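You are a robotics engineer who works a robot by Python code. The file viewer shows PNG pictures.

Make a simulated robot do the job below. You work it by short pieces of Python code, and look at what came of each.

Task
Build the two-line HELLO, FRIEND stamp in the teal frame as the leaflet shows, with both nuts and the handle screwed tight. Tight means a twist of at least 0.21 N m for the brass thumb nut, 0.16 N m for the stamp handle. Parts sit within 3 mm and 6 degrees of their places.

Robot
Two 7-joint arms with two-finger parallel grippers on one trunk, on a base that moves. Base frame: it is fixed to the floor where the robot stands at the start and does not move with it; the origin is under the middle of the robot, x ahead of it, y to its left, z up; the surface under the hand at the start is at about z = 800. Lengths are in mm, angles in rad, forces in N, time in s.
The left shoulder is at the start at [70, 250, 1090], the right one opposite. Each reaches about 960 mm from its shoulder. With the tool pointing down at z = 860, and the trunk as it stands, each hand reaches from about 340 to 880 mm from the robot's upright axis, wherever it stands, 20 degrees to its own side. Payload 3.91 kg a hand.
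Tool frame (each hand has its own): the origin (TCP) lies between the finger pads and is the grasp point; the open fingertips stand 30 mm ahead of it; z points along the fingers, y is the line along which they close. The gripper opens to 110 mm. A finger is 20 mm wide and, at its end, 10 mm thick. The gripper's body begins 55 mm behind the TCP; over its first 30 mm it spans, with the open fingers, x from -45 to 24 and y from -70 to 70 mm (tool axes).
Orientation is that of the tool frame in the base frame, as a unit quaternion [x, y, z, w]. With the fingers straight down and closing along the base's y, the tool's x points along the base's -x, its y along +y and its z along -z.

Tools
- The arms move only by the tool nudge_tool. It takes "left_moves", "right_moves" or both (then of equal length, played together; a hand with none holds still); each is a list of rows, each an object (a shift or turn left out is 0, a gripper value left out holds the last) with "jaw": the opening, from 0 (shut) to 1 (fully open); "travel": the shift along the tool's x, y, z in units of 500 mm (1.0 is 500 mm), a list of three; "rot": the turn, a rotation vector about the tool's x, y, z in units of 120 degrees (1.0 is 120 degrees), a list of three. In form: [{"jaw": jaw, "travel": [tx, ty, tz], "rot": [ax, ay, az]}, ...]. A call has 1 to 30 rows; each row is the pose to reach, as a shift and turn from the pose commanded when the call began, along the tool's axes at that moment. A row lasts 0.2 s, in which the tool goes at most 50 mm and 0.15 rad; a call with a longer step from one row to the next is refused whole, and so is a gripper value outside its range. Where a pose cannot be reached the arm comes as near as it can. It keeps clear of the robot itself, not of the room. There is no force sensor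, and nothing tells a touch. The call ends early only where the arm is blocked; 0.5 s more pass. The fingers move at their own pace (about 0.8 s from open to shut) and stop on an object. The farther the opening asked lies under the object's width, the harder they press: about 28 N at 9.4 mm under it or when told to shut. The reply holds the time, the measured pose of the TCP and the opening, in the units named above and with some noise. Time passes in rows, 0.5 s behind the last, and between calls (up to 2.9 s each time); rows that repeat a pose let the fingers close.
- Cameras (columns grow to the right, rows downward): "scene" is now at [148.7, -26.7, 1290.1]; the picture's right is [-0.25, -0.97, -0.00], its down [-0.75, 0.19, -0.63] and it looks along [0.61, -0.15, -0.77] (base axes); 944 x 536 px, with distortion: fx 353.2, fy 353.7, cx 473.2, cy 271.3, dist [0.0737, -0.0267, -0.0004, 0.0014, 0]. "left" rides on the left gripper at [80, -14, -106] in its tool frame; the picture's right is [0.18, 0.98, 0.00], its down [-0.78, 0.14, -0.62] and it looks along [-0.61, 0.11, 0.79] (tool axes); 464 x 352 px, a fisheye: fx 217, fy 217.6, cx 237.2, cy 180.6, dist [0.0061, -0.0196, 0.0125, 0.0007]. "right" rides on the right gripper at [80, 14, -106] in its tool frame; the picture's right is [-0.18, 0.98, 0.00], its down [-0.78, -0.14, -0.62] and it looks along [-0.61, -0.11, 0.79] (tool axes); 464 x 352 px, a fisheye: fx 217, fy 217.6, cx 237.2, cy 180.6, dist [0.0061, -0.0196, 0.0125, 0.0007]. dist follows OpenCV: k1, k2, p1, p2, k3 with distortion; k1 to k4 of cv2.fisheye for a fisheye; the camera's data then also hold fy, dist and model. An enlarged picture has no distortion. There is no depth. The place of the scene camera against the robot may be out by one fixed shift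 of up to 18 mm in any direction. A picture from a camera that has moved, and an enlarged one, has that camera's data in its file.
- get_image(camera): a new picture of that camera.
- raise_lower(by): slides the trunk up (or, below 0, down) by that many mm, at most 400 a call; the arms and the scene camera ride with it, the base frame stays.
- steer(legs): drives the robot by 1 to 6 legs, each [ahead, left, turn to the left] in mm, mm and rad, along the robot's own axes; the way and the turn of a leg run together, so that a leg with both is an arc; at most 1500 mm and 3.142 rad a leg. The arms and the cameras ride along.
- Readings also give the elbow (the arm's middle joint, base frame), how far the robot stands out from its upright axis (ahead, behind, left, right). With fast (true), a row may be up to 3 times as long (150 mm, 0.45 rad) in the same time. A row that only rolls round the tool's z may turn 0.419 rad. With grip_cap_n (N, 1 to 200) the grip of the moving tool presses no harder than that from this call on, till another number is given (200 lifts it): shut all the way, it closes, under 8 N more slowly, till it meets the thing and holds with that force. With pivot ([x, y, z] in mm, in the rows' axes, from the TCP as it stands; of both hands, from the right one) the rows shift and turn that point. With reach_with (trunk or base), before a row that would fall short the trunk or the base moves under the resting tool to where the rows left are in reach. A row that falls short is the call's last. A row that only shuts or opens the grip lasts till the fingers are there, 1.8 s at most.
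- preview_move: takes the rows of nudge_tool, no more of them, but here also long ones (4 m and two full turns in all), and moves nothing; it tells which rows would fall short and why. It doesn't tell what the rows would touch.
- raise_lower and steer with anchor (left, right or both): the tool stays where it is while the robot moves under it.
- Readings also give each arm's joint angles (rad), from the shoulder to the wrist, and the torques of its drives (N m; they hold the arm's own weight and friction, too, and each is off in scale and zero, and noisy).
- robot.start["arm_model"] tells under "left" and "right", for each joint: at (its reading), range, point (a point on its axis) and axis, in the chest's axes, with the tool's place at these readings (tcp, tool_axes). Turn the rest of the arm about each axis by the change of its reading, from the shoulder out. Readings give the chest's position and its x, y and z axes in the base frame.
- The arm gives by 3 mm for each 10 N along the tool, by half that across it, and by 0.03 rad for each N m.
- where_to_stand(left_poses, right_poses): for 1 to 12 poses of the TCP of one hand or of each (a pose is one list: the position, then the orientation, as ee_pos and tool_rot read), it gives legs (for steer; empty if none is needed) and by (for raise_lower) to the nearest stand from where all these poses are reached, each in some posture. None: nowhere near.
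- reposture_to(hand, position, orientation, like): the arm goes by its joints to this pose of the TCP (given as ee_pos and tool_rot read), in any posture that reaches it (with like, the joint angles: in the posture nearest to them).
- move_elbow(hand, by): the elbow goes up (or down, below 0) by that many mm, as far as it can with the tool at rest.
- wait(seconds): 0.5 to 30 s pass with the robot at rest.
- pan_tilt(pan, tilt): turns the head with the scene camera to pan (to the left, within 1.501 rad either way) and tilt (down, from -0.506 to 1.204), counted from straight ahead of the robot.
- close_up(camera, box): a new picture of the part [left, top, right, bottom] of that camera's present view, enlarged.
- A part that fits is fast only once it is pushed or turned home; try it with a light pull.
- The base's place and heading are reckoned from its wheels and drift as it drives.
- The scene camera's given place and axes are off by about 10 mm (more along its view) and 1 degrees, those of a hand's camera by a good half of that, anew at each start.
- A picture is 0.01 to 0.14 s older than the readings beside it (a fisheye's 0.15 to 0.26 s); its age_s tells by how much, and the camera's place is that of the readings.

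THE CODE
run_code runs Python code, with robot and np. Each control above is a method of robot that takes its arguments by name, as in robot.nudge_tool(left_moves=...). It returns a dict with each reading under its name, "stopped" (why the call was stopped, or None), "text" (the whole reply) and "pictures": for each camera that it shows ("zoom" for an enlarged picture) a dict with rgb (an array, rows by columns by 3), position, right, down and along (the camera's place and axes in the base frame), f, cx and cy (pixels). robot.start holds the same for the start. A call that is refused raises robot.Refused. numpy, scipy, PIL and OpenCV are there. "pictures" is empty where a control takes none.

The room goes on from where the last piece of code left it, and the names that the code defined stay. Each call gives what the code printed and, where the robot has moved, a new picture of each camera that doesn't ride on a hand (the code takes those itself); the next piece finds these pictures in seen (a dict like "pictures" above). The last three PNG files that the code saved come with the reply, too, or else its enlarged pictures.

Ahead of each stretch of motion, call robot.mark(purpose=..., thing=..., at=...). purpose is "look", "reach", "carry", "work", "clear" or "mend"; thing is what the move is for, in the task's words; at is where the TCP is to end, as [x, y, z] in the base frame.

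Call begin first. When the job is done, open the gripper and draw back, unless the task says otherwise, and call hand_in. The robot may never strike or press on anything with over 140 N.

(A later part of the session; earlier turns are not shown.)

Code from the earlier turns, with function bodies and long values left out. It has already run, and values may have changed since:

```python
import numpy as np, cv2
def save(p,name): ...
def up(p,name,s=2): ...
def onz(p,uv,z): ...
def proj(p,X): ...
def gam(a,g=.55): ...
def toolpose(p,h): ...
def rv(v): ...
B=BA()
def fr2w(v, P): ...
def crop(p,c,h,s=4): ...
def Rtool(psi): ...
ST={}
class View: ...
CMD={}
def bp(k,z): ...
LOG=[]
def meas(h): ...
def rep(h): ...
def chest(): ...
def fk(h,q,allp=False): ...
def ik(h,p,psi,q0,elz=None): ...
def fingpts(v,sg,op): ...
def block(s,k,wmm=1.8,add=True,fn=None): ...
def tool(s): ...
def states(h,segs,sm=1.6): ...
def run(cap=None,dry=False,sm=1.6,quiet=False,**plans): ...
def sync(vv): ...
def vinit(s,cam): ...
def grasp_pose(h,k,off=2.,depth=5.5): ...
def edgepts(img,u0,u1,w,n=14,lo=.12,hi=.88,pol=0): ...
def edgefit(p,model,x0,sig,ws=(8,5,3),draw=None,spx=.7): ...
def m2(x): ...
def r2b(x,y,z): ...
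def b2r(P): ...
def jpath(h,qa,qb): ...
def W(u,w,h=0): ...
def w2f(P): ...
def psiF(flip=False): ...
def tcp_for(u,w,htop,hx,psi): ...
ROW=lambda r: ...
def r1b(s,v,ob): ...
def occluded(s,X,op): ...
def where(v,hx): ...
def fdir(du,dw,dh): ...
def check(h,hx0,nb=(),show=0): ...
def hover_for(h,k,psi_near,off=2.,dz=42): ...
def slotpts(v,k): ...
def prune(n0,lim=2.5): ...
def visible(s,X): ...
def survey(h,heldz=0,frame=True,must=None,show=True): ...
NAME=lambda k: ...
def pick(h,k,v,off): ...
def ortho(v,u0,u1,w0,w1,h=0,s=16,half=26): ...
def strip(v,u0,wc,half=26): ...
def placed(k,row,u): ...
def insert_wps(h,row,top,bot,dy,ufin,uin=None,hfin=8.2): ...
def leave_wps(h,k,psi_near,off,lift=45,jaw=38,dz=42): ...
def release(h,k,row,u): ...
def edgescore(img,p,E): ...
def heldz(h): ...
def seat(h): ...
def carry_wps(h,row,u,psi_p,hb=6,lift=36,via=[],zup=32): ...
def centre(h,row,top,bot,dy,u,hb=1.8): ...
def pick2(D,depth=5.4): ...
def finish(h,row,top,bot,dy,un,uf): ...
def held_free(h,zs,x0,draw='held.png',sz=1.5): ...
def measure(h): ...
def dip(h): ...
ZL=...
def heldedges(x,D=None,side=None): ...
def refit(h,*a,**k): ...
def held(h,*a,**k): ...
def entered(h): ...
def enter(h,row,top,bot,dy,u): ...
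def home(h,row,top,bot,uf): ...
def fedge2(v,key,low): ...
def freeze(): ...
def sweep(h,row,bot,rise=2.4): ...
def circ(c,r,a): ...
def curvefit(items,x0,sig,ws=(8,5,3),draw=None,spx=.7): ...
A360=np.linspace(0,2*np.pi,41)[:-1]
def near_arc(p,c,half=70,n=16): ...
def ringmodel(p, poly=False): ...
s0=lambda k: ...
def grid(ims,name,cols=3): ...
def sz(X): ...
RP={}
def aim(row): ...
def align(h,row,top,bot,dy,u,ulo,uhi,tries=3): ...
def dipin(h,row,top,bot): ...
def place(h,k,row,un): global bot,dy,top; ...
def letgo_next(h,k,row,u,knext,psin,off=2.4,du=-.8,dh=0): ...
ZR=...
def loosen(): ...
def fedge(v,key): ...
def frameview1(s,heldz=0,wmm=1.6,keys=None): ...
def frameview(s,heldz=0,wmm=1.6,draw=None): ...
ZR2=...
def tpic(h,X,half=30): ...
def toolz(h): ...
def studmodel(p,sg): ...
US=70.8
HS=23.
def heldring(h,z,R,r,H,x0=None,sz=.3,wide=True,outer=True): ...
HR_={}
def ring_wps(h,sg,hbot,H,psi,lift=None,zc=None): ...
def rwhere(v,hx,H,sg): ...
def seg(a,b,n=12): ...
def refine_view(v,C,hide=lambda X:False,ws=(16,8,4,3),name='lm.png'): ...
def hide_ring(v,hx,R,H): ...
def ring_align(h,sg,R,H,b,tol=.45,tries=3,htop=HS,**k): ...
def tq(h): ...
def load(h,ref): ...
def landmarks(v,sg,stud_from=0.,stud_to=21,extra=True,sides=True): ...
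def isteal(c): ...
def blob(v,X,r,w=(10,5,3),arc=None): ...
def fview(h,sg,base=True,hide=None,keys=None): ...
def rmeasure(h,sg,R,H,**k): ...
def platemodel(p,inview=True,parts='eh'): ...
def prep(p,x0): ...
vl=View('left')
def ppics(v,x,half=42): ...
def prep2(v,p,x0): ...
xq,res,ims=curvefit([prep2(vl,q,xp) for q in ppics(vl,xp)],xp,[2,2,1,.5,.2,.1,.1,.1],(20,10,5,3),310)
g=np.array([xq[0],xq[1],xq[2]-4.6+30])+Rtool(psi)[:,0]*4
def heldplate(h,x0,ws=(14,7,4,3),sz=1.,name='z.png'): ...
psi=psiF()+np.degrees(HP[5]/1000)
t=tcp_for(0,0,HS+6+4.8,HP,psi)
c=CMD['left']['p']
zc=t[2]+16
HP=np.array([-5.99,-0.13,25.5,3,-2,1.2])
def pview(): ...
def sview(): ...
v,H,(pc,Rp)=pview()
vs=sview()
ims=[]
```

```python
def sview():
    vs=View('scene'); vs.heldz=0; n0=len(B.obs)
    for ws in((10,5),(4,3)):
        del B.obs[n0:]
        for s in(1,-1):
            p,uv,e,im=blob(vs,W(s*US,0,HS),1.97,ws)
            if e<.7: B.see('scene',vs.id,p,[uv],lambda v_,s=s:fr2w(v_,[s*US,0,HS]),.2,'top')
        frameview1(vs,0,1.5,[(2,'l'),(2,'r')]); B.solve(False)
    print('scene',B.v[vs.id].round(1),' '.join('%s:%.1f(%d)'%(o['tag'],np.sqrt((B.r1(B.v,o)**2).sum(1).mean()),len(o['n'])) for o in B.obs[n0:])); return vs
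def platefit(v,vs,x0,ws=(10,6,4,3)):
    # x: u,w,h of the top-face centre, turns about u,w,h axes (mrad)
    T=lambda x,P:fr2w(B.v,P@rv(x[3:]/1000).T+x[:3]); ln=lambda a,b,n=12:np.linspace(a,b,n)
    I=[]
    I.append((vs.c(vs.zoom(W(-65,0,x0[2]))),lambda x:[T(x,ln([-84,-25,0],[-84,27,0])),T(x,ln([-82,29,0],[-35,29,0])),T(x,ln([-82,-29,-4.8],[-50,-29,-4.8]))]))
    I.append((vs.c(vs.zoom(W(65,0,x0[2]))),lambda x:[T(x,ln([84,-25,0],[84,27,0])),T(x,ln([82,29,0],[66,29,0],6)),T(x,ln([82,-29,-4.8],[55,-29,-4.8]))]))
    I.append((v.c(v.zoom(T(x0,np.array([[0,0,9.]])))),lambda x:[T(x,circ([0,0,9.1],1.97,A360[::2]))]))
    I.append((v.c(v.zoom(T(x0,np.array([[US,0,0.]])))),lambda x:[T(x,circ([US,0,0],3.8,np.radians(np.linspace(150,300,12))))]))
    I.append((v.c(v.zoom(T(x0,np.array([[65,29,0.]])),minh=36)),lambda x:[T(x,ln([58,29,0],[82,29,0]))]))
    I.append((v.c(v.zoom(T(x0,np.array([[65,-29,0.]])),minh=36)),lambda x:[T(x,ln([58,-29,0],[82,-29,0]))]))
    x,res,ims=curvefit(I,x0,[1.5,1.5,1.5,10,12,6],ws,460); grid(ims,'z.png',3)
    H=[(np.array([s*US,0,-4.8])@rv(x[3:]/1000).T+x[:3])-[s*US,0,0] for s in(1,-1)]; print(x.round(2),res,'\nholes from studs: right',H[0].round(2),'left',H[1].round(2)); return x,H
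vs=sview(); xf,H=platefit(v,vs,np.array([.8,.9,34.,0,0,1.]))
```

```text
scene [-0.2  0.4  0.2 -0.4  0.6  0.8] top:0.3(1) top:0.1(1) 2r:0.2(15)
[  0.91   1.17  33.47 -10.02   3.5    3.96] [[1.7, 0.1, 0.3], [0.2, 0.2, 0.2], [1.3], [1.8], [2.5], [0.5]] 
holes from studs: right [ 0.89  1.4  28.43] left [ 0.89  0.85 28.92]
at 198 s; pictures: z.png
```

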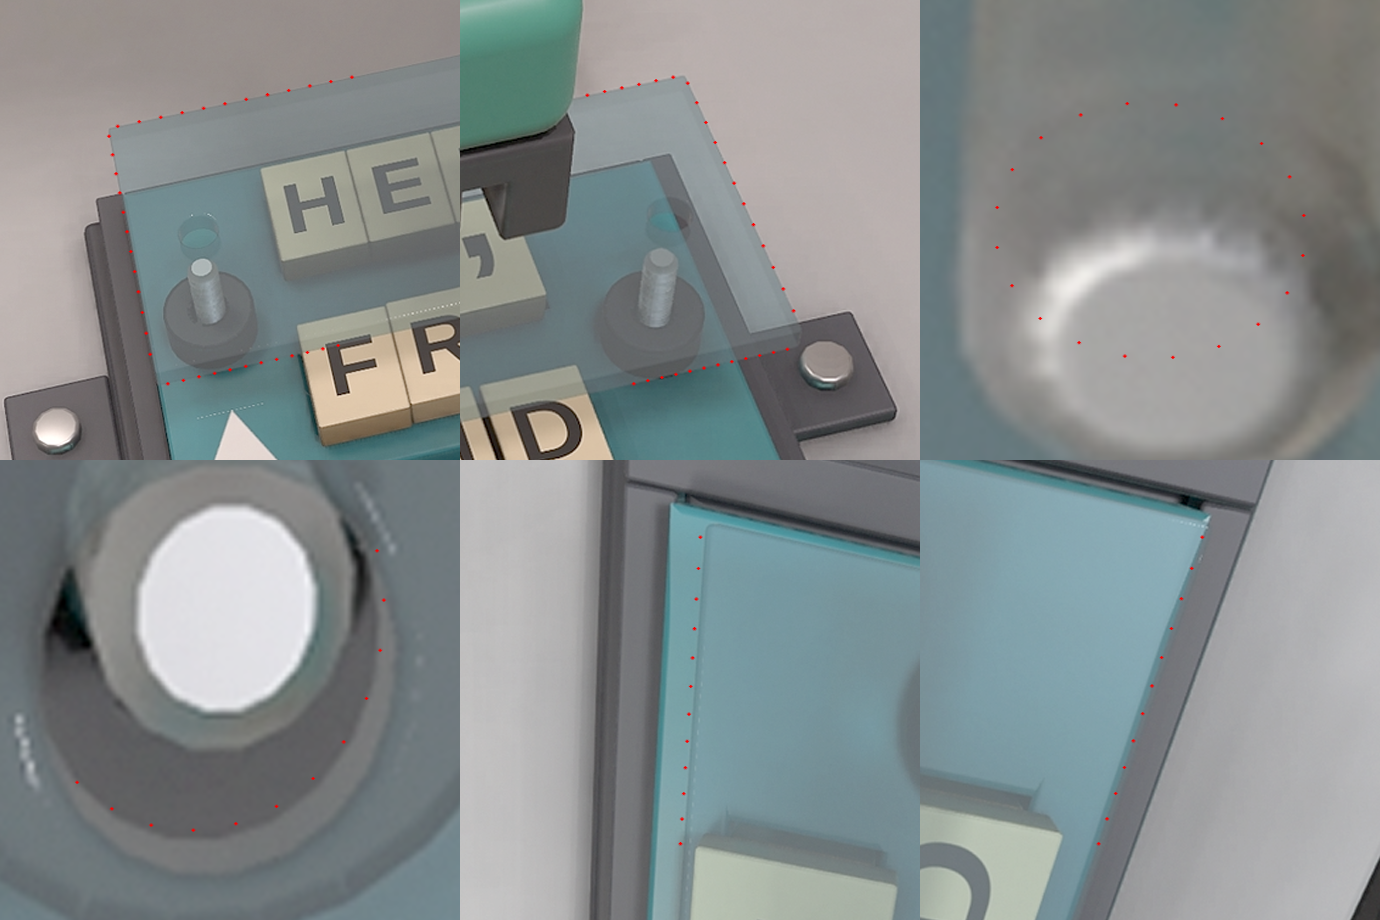

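```python
def enh(im,lo=2,hi=98):
    a=im.astype(float); l,h=np.percentile(a,[lo,hi]); return np.clip((a-l)/(h-l)*255,0,255).astype(np.uint8)
def avgzoom(v,X,n=6,**k):
    ps=[v.zoom(X,**k) for i in range(n)]; p=dict(ps[0]); p['rgb']=np.mean([q['rgb'] for q in ps],0).astype(np.uint8); return v.c(p)
ims=[]; PH={}
for s in(-1,1):
    p=avgzoom(vs,W(s*US,0,28)); c=proj(p,W(s*US,0,29)); q=crop(p,c,40,6); PH[s]=q; im=enh(q['rgb']).copy()
    for h_ in(23,28.6,33.4):
        a=proj(q,W(s*US,0,h_)); cv2.drawMarker(im,tuple(int(round(t)) for t in a),(255,0,0),cv2.MARKER_CROSS,9,1)
    ims.append(im); print(s,[proj(q,W(s*US+du,dw,33.4+dh))-proj(q,W(s*US,0,33.4)) for du,dw,dh in np.eye(3)],proj(q,W(s*US,0,33.4)))
grid(ims,'z.png',2)
```

```text
-1 [array([25.64 , -5.531]), array([ -4.225, -20.73 ]), array([ -3.135, -14.734])] [226.319 175.712]
1 [array([23.674, -5.107]), array([ -8.221, -19.044]), array([  2.204, -15.297])] [249.621 173.232]
at 198 s; pictures: z.png
```

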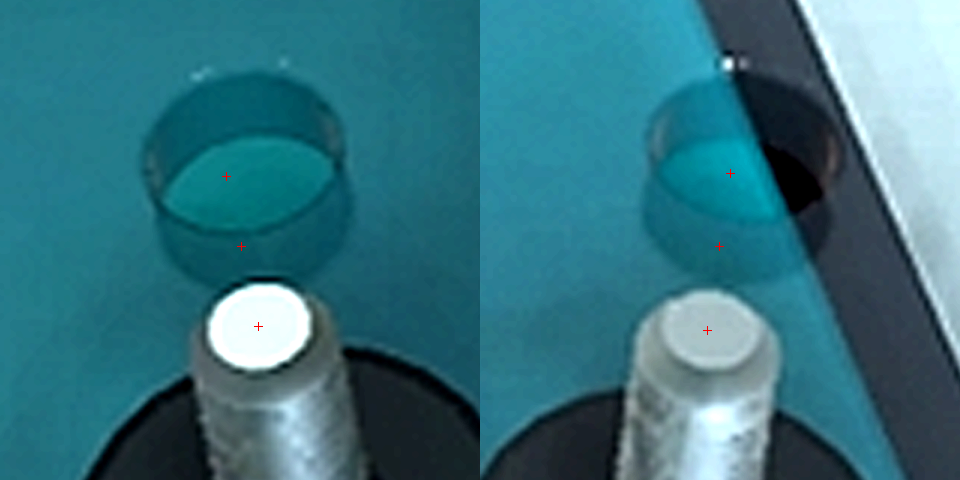

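```python
c=CMD['left']['p']; ref=np.array(ST['left_joint torques'])
run(left=[[(c+fdir(-.7,-1.2,-4.2),CMD['left']['psi']-.2,None,2.5)]],sm=1.0)
def holecheck(hb):
    vs=sview(); ims=[]; out=[]
    for s in(-1,1):
        p=avgzoom(vs,W(s*US,0,28),3); q=crop(p,proj(p,W(s*US,0,hb+1)),40,6); im=enh(q['rgb']).copy()
        for h_ in(hb,hb+4.8):
            for a in proj(q,circ(W(s*US,0,h_),3.8,A360[::2])): cv2.circle(im,tuple((a*16).astype(int)),20,(255,0,0) if h_>hb else (255,255,0),-1,cv2.LINE_AA,4)
        ims.append(im)
    v=View('left'); v.heldz=0; q=crop(v.c(v.zoom(W(US,0,hb))),(232,232),80,3); ims.append(enh(q['rgb'],2,85)); grid(ims,'z.png',3)
hb=toolz('left')-25.8-4.8-B.v['frame'][2]; print(hb); holecheck(hb)
```

```text
left t 200.0 pos [ 379.3 -408.7  881.1] err [ 0.5  0.  -0.3] rot err mrad [ 4. -2.  4.] open 56.9 q [1.496, 0.11, -1.541, 1.754, -1.644, 1.607, 0.07]
24.274156991009477
scene [-0.2  0.3  0.2 -0.5  0.6  0.6] top:0.3(1) top:0.0(1) 2r:0.2(15)
at 200 s; pictures: scene, z.png
```

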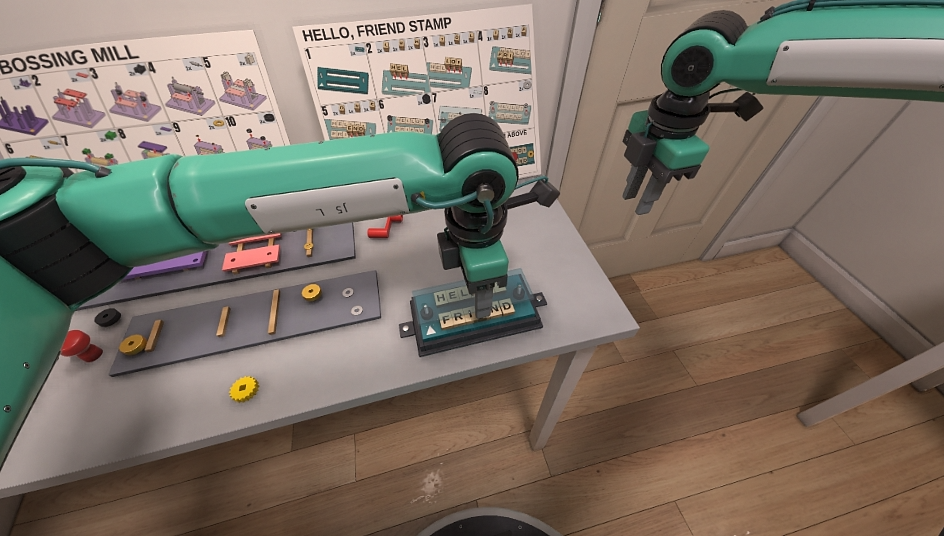

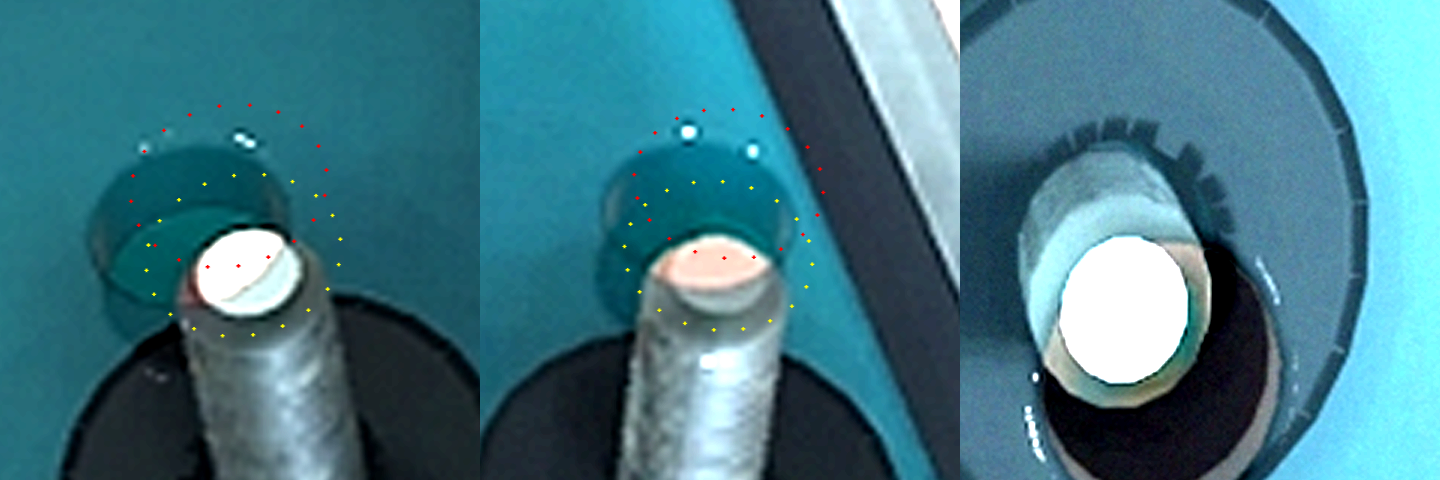

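```python
c=CMD['left']['p']
run(left=[[(c+fdir(2.0,1.4,.3),None,None,1.5)]],sm=1.0); print(load('left',ref))
hb=toolz('left')-25.8-4.8-B.v['frame'][2]; print(hb); holecheck(hb)
```

```text
left t 200.7 pos [ 379.8 -410.6  882.2] err [0.2 0.4 0.5] rot err mrad [4. 1. 4.] open 56.9 q [1.496, 0.105, -1.539, 1.747, -1.642, 1.609, 0.068]
[ 0.3 -1.1 -0.2]
24.59066080335913
scene [-0.2  0.4  0.2 -0.4  0.6  0.9] top:0.3(1) top:0.1(1) 2r:0.2(15)
at 201 s; pictures: scene, z.png
```

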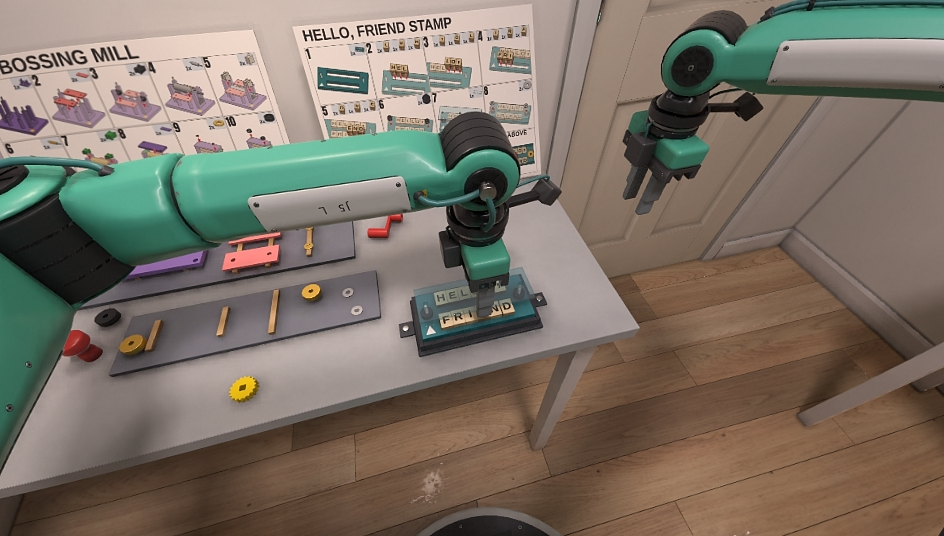

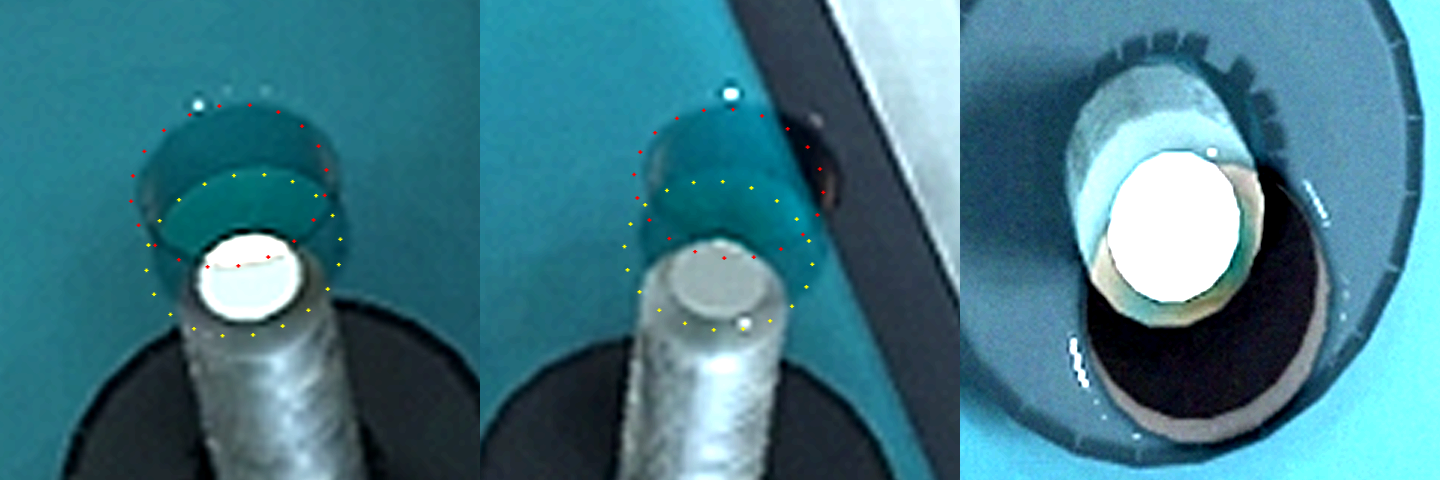

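```python
r=robot.get_image(camera='left'); print(r['text'],r['pictures']['left']['age_s'],toolpose(r['pictures']['left'],'left')[0],ST['left_ee_pos'])
holecheck(hb); print([l['clock'] for l in LOG[-6:]])
```

```text
taken 0.219 [ 378.539 -410.453  881.547] [379.8, -410.6, 882.2]
scene [-0.2  0.4  0.2 -0.4  0.6  0.9] top:0.3(1) top:0.1(1) 2r:0.2(15)
[189.3, 192.7, 194.7, 198.2, 200.0, 200.7]
at 201 s; pictures: z.png
```

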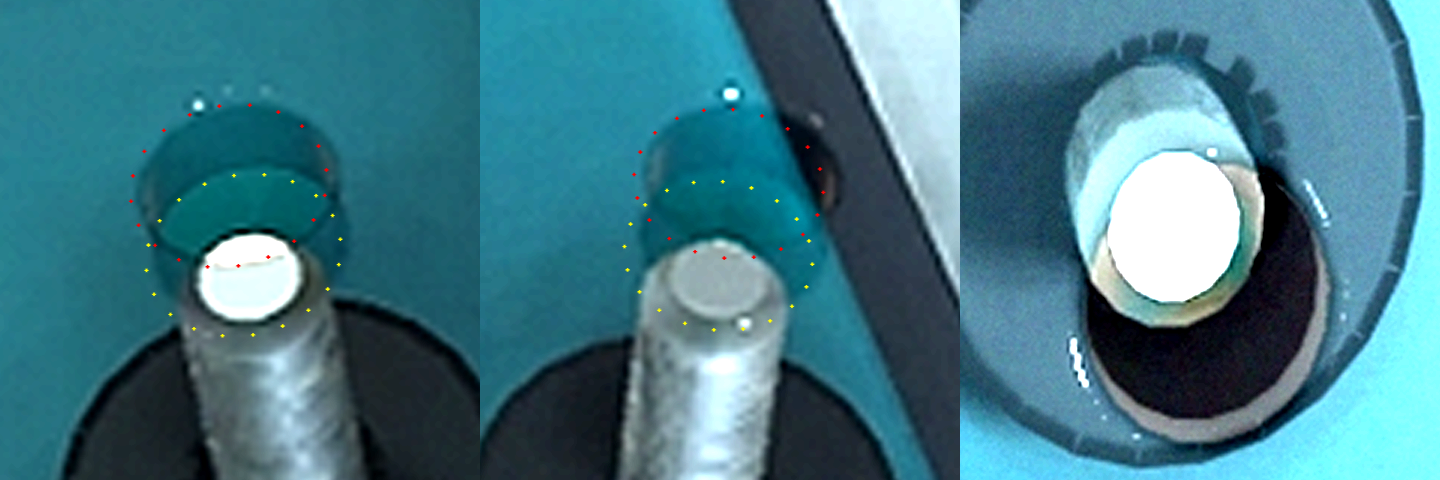

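```python
c=CMD['left']['p']; ref=np.array(ST['left_joint torques']); d=fdir(-.4,-.2,0)
run(left=[[(c+d+[0,0,-.8],None,None,1.5),(c+d+[0,0,-6],None,None,2.5)],('hold',1)],sm=1.0); F=load('left',ref); print(F)
hb=toolz('left')-25.8-4.8-B.v['frame'][2]; print(hb); holecheck(hb)
```

```text
left t 202.1 pos [ 379.8 -410.6  875.1] err [ 0.3 -0.  -0.6] rot err mrad [ 4. -2.  4.] open 56.9 q [1.487, 0.103, -1.548, 1.745, -1.653, 1.6, 0.068]
[0.2 0.8 0. ]
17.91006672252206
scene [-0.2  0.4  0.2 -0.5  0.7  0.9] top:0.3(1) top:0.1(1) 2r:0.2(15)
at 202 s; pictures: scene, z.png
```

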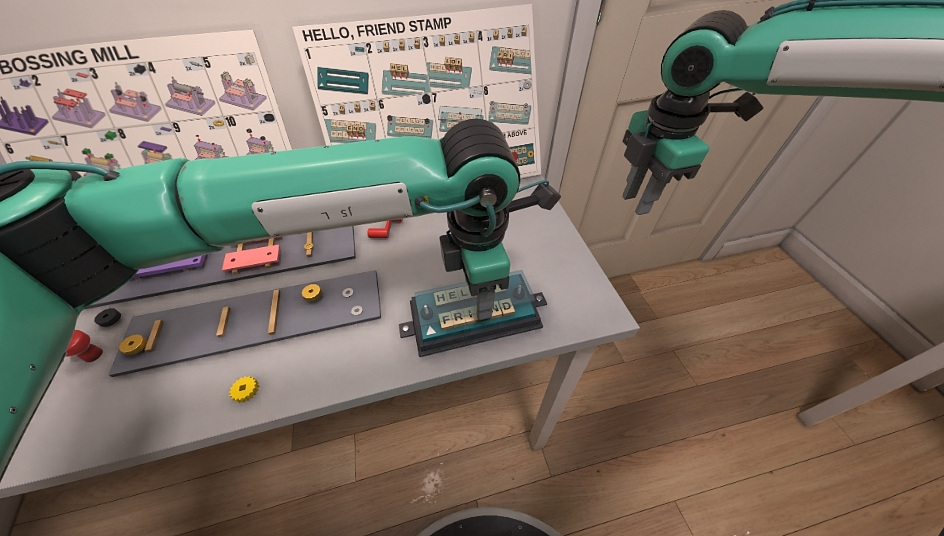

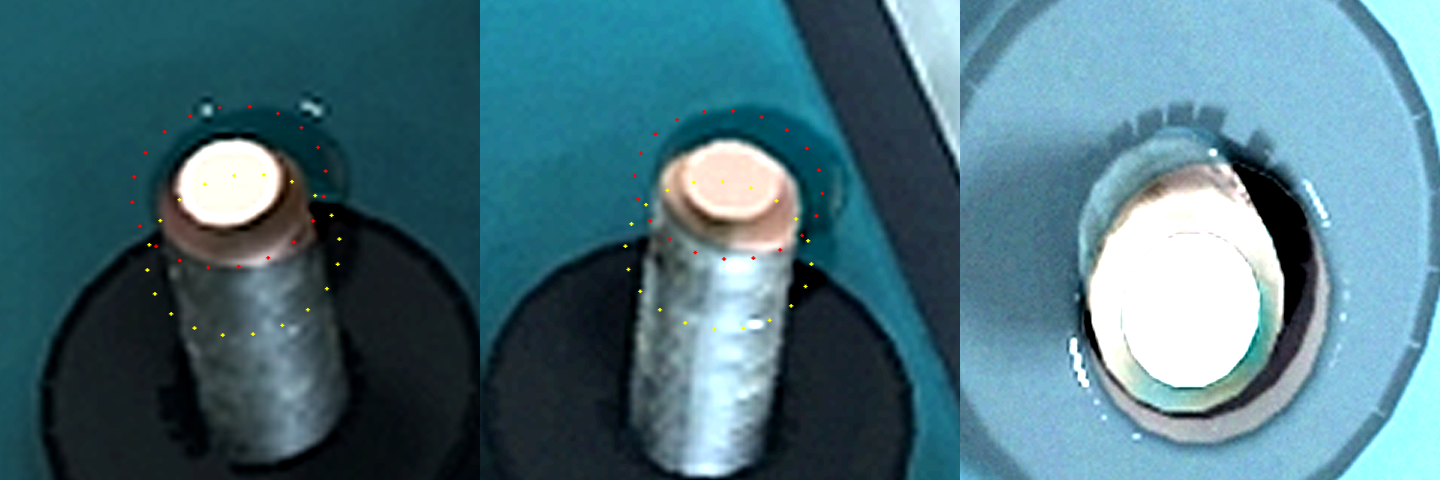

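```python
c=CMD['left']['p']
run(left=[[(c+fdir(-.6,0,-3),None,None,3),(c+fdir(-.6,0,-9.9),None,None,3.5)]],sm=1.0); F=load('left',ref); print(F,toolz('left')-25.8-4.8-B.v['frame'][2])
IM=[]
def washmodel(x): return [circ(x[:3],x[3],A360),circ(x[:3],x[4],A360)]
for k,uv in(('w1',(582,341)),('w2',(514,230))):
    p0=s0('s_nut1'); x0=np.r_[onz(p0,uv,808),9,3.3]; ps=[p0,ZR[k],ZR2[k]]
    x,res,ims=curvefit([(p,washmodel) for p in ps],x0,[2,2,2,1,1],(14,8,4,3)); print(k,x,res); RP[k]=x; IM+=ims
grid(IM,'z.png')
```

```text
left t 203.2 pos [ 380.7 -409.6  865.6] err [ 1.   0.4 -0.2] rot err mrad [ 4. -2.  4.] open 56.9 q [1.477, 0.106, -1.56, 1.747, -1.667, 1.59, 0.065]
[ 0.1  0.1 -0.7] 8.7851697031399
w1 [ 472.129 -245.532  809.23     8.808    3.486] [[0.5, 0.4], [1.3, 1.3], [0.4, 0.4]]
w2 [ 512.255 -242.943  809.787    8.808    3.451] [[0.4, 0.4], [1.2, 1.2], [0.4, 0.4]]
at 203 s; pictures: scene, z.png
```

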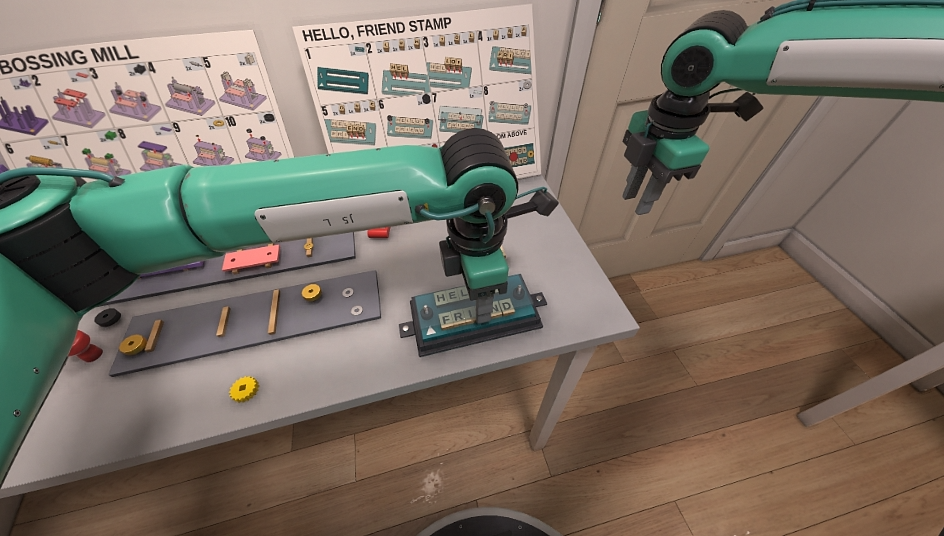

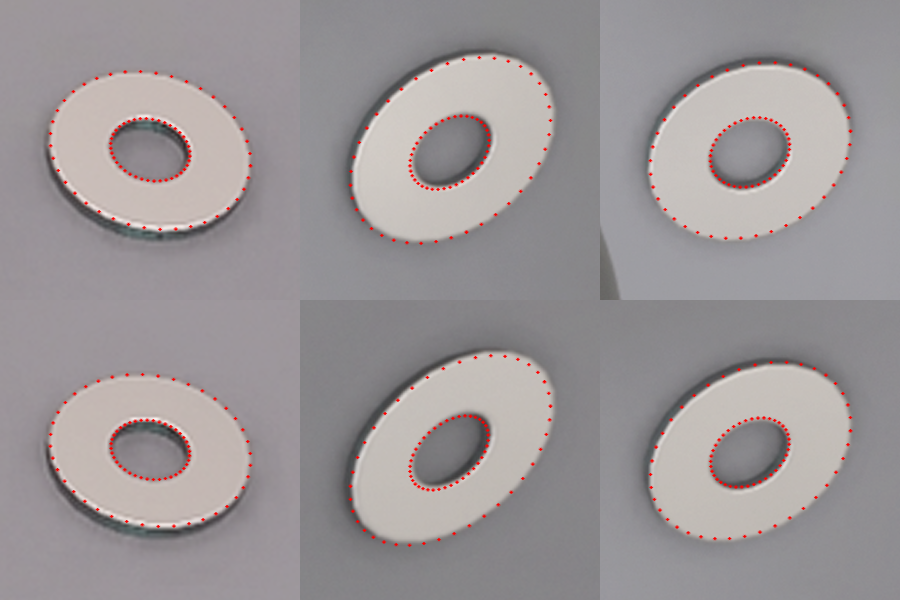

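```python
def polypts(c,R,a0,n=12,sides=None,k=4):
    "points along the flats of a regular polygon; R across corners, a0 the direction of a flat's normal"
    out=[]
    for i in (range(n) if sides is None else sides):
        a=a0+2*np.pi*i/n; nr=np.array([np.cos(a),np.sin(a),0]); t=np.array([-nr[1],nr[0],0])
        out.append(np.array(c)+nr*R*np.cos(np.pi/n)+np.linspace(-.7,.7,k)[:,None]*t*R*np.sin(np.pi/n))
    return out
def nutmodel(p,x0,bottom=True):
    az=np.arctan2(p['position'][1]-x0[1],p['position'][0]-x0[0]); near=[i for i in range(12) if np.cos(np.radians(x0[3])+i*np.pi/6-az)>.45]
    return lambda x:polypts(x[:3],x[4],np.radians(x[3]))+[circ(x[:3],x[5],A360[::2])]+(polypts([x[0],x[1],x[2]-x[6]],x[4],np.radians(x[3]),sides=near) if bottom else [])
def nutfit(ps,x0,sig,ws=(10,6,4,3)):
    best=None
    for a in(0,7.5,15,22.5):
        x1=np.array(x0,float); x1[3]+=a; x,res,ims=curvefit([(p,nutmodel(p,x1)) for p in ps],x1,sig,ws); e=np.mean([np.mean(r) for r in res])
        if best is None or e<best[0]: best=(e,x,ims)
    print('nut',best[1].round(2),round(best[0],2)); return best[1],best[2]
p0=s0('s_nut1'); RP['nut1'],i1=nutfit([p0,ZR2['nut1']],np.r_[onz(p0,(325,182),819),0,14,3.2,10],[2,2,2,6,1,.5,2])
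p0=s0('s_plateL'); RP['nut2'],i2=nutfit([p0,ZL['nut2']],np.r_[onz(p0,(154,283),819),0,14,3.2,10],[2,2,2,6,1,.5,2]); grid(i1+i2,'z.png',4)
c=CMD['left']['p']-[0,0,.6]; a=RP['nut2'][3]; psiN=a+30*round((166-a)/30); hn=np.array([*RP['nut2'][:2],RP['nut2'][2]-7+30+45]); hw=np.array([*RP['w1'][:2],807+30+22])
plan=dict(left=[[(c,None,None,2)],('jaw',68),[(c+[0,0,42],None,None,30),(hn+[0,0,18],psiN,40,47),(hn,psiN,40,20)]],right=[('hold',7),[(hw+[0,0,48],166,28,42),(hw,166,28,22)],('hold',2)])
run(dry=True,**plan); robot.mark(purpose='reach',thing='washer (left hand: nut)',at=list(hw-[0,0,22])); run(**plan)
v=View('right'); up(v.p,'hr.png')
```

```text
nut [ 534.4  -194.82  819.49    1.89   13.76    3.53    9.25] 0.66
nut [564.17  40.09 818.71  14.62  13.99   3.37   9.07] 0.2
24 rows every row is in reach
left t 209.2 pos [564.9  39.3 888.5] err [ 0.7 -0.8  1.8] rot err mrad [ 4.  1. -3.] open 39.8 q [1.473, 1.169, -1.477, 1.901, -1.611, 1.59, -0.869]
right t 209.2 pos [ 469.5 -247.1  859. ] err [-2.6 -1.6  0. ] rot err mrad [ 2.  1. -2.] open 28.4 q [1.838, 0.075, -1.979, 1.653, 1.822, -1.173, -0.098]
at 209 s; pictures: scene, z.png, hr.png
```

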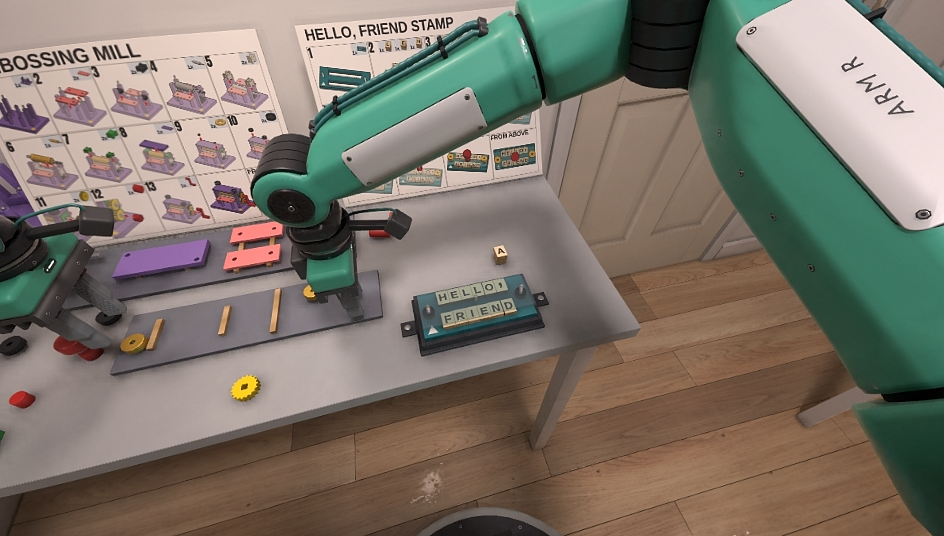

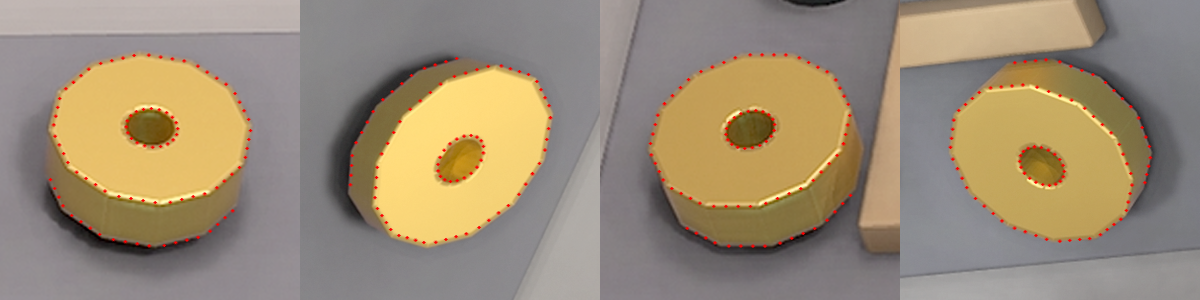

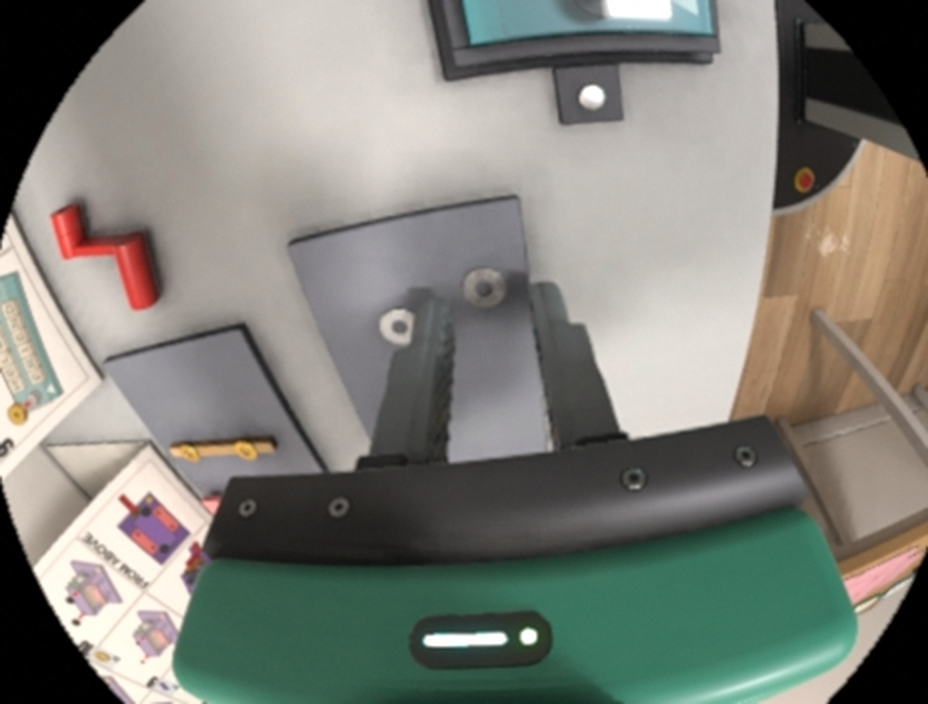

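```python
def washfit(v,k,z=808.6):
    p=v.c(v.zoom(np.r_[RP[k][:2],z])); x,res,ims=curvefit([(p,washmodel)],np.r_[RP[k][:2],z,8.85,3.45],[3,3,.4,.05,.1],(28,14,6,3),400); print(k,x,res); return x,ims[0]
x,im=washfit(v,'w1'); sync(v); ref=np.array(ST['right_joint torques'])
g=np.array([x[0],x[1],x[2]-1.6+30-.8])
run(right=[[(g+[0,0,5],None,25,9),(g,None,25,3)],('hold',1)],sm=1.2); print(load('right',ref),toolz('right')-30)
grid([cv2.resize(im,(464,464)),gam(tpic('right',[0,0,30])['rgb'],.8)],'z.png',2)
```

```text
w1 [ 472.284 -246.652  808.823    8.907    3.507] [[0.3, 0.2]]
sync right [-2.18 -1.23  1.  ] 0.0 tilt [ 0.9 -1.7]
right t 210.5 pos [ 473.4 -246.1  837.4] err [1.1 0.6 1. ] rot err mrad [-1.  2. -2.] open 26.0 q [1.805, 0.059, -2.007, 1.632, 1.796, -1.145, -0.098]
[-0.5 -1.8  5.8] 808.0552962033005
at 211 s; pictures: scene, z.png
```

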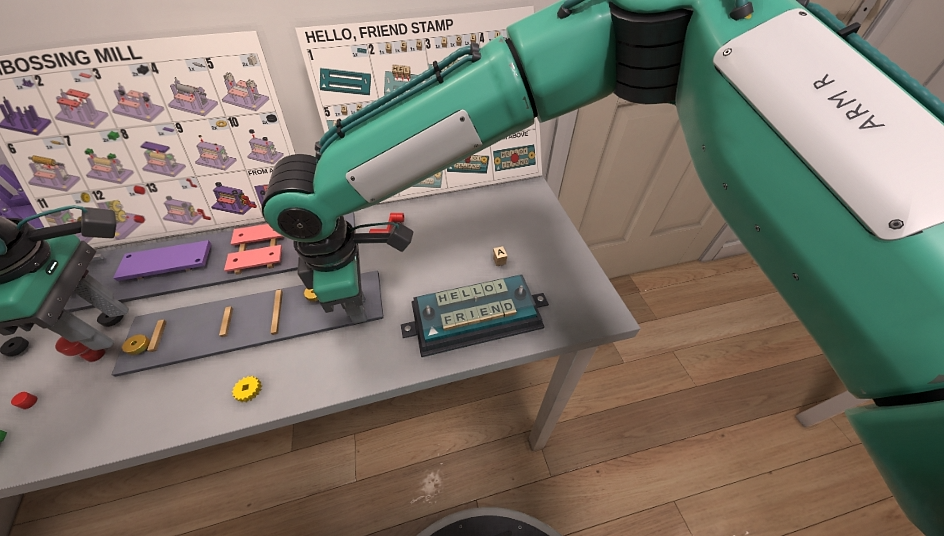

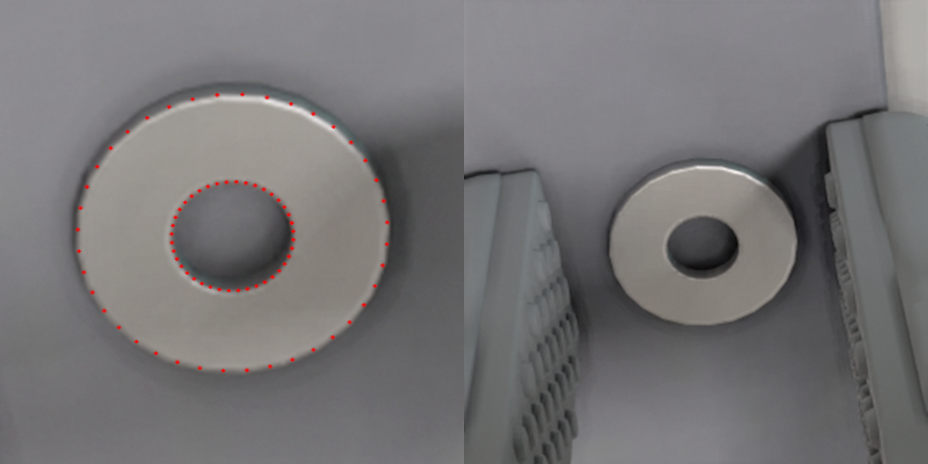

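```python
c=CMD['right']['p']
robot.mark(purpose='reach',thing='washer',at=list(c))
run(right=[[(c+[0,0,.7],None,None,2)],('jaw',0)],cap=14,sm=.8); print(load('right',ref))
robot.mark(purpose='carry',thing='washer',at=list(W(US,0,45)))
run(right=[[(c+[0,0,5],None,None,4),(c+[0,0,22],None,None,14)],('hold',1)],sm=1.2)
HR_['right'],im=heldring('right',28.4,8.9,3.45,1.6,sz=.2); grid([cv2.resize(im,(464,464)),gam(tpic('right',[0,0,30])['rgb'],.8)],'z.png',2)
```

```text
right t 211.4 pos [ 473.6 -245.9  837.4] err [1.3 0.8 0.3] rot err mrad [-1.  2. -2.] open 16.3 q [1.805, 0.058, -2.007, 1.632, 1.796, -1.145, -0.098]
[-0.1 -1.7  6.3]
right t 212.7 pos [ 473.6 -246.8  859.2] err [ 1.3 -0.1  0.8] rot err mrad [-4.  2.  1.] open 16.2 q [1.829, 0.07, -1.979, 1.642, 1.817, -1.176, -0.101]
held ring [-5.65  0.15 28.41  4.29 22.52] [[1.0, 0.6, 0.3]]
at 213 s; pictures: scene, z.png
```

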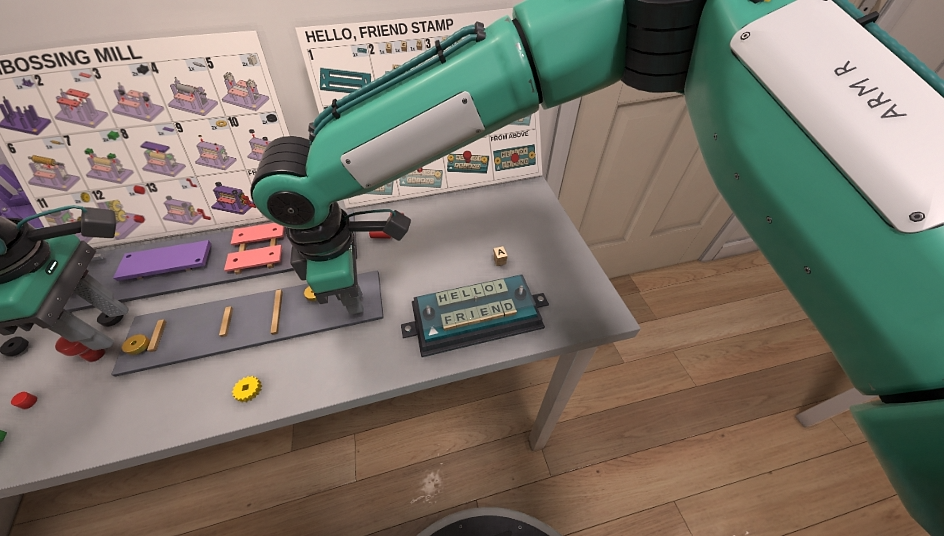

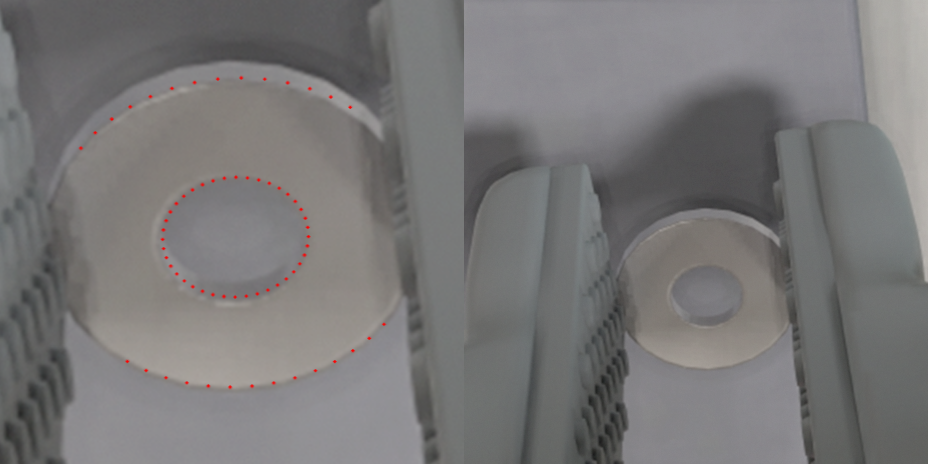

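```python
hx=HR_['right'].copy(); t=tcp_for(US,0,HS+6+1.6,hx,psiF()); c=CMD['right']['p']; zc=t[2]+14
run(right=[[([*(c[:2]+.15*(t[:2]-c[:2])),zc],None,None,35),([t[0],t[1],zc],psiF(),None,47),(t,None,None,10)],('hold',2)])
vs=sview(); save(crop(avgzoom(vs,W(US,0,28),3),(472,268),116,4),'z.png'); save(tpic('right',[-3,0,34],34),'seat.png')
```

```text
right t 215.0 pos [ 361.7 -477.9  884.7] err [-1.1  0.2 -1. ] rot err mrad [-1.  2.  4.] open 16.2 q [2.009, 0.71, -2.129, 2.154, 1.712, -1.18, -0.248]
scene [ 0.   0.1 -0.  -0.4  0.5  1.2] top:0.2(1) top:0.0(1) 2r:0.2(6)
at 215 s; pictures: scene, z.png, seat.png
```

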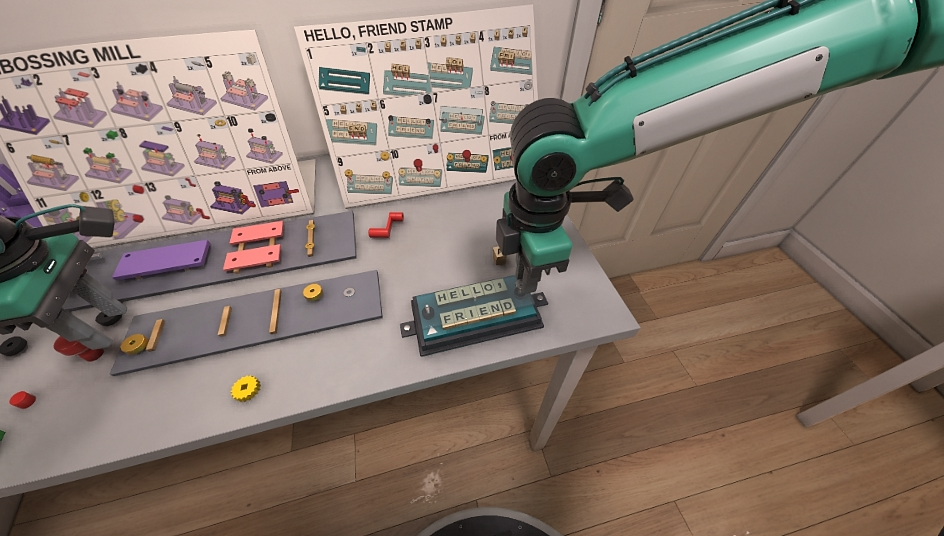

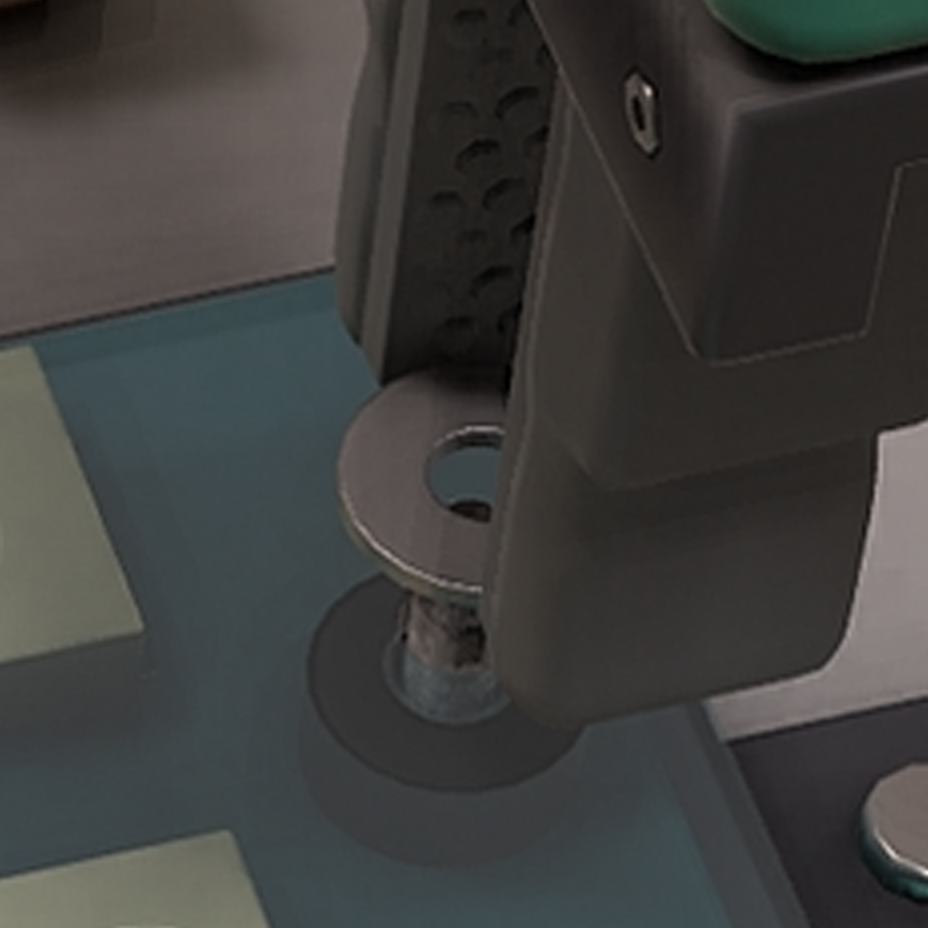

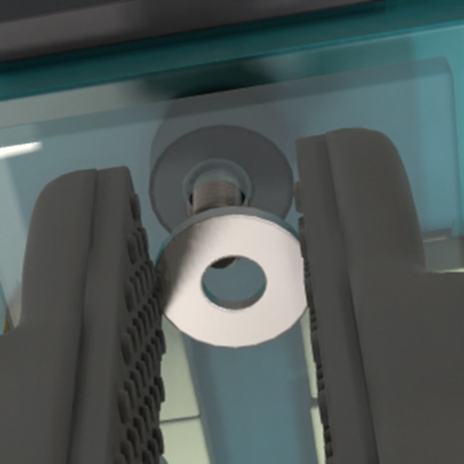

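```python
def stereo(h,u0,H0,curves_h,curves_s,sh=(14.5,19.5),ss=(9.5,17),x0=(0,0),Rs=2.86,ws=(14,8,4,3),name='z.png',zh=34):
    """offset (du,dw,h) of a held ring's top centre from the stud axis at u0; curves_*(c,cam) give the visible outlines"""
    v=View(h); v.heldz=0; vs=View('scene'); b=W(u0,0,0); I=[]
    for k,(vv,cv,hs) in enumerate(((v,curves_h,sh),(vs,curves_s,ss))):
        if cv is None: continue
        p=avgzoom(vv,W(u0,0,H0-6),3,minh=zh); d=(b-p['position'])[:2]; n=np.array([-d[1],d[0],0])/np.linalg.norm(d); z=np.linspace(*hs,12)[:,None]*[0,0,1]
        def m(x,k=k,n=n,z=z,cv=cv,p=p):
            o=n*x[3+2*k]+[0,0,x[4+2*k]]; return [P+o for P in cv(W(u0+x[0],x[1],x[2]),p['position'])+[b+z+n*Rs,b+z-n*Rs]]
        I.append((p,m))
    x,res,ims=curvefit(I,[*x0,H0,0,0,0,0],[2,2,1,1,.6,.7,.4],ws,460); grid(ims,name,2); print('offset from stud (u,w), top h:',x[:3].round(2),'view shifts',x[3:].round(1),res); return x[:3]
def arcs(c,cam,r,spans,n=12):
    az=np.arctan2(cam[1]-c[1],cam[0]-c[0]); return [circ(c,r,az+np.radians(np.linspace(a,b,n))) for a,b in spans]
wash_h=lambda c,cam:arcs(c,cam,3.5,[(40,320)],24)+arcs(c,cam,8.9,[(140,230)])
wash_s=lambda c,cam:arcs(c,cam,3.5,[(-175,-20)])+arcs(c,cam,8.9,[(-150,-10)],16)
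def guess(h,hx,u0):
    t,R=toolpose(robot.get_image(camera=h)['pictures'][h],h); t=(t+ST[h+'_ee_pos'])/2; return w2f(t+R@hx[:3])-[u0,0,0]
g0=guess('right',HR_['right'],US); print(g0)
b=stereo('right',US,g0[2],wash_h,wash_s,sh=(13.5,18),ss=(10,15),x0=g0[:2])
```

```text
[ 0.715 -0.775 30.367]
offset from stud (u,w), top h: [ 0.12 -0.76 29.36] view shifts [-0.5  0.3 -0.1 -0.3] [[1.0, 0.3, 0.9, 0.4], [0.4, 0.3, 0.2, 2.6]]
at 215 s; pictures: z.png
```

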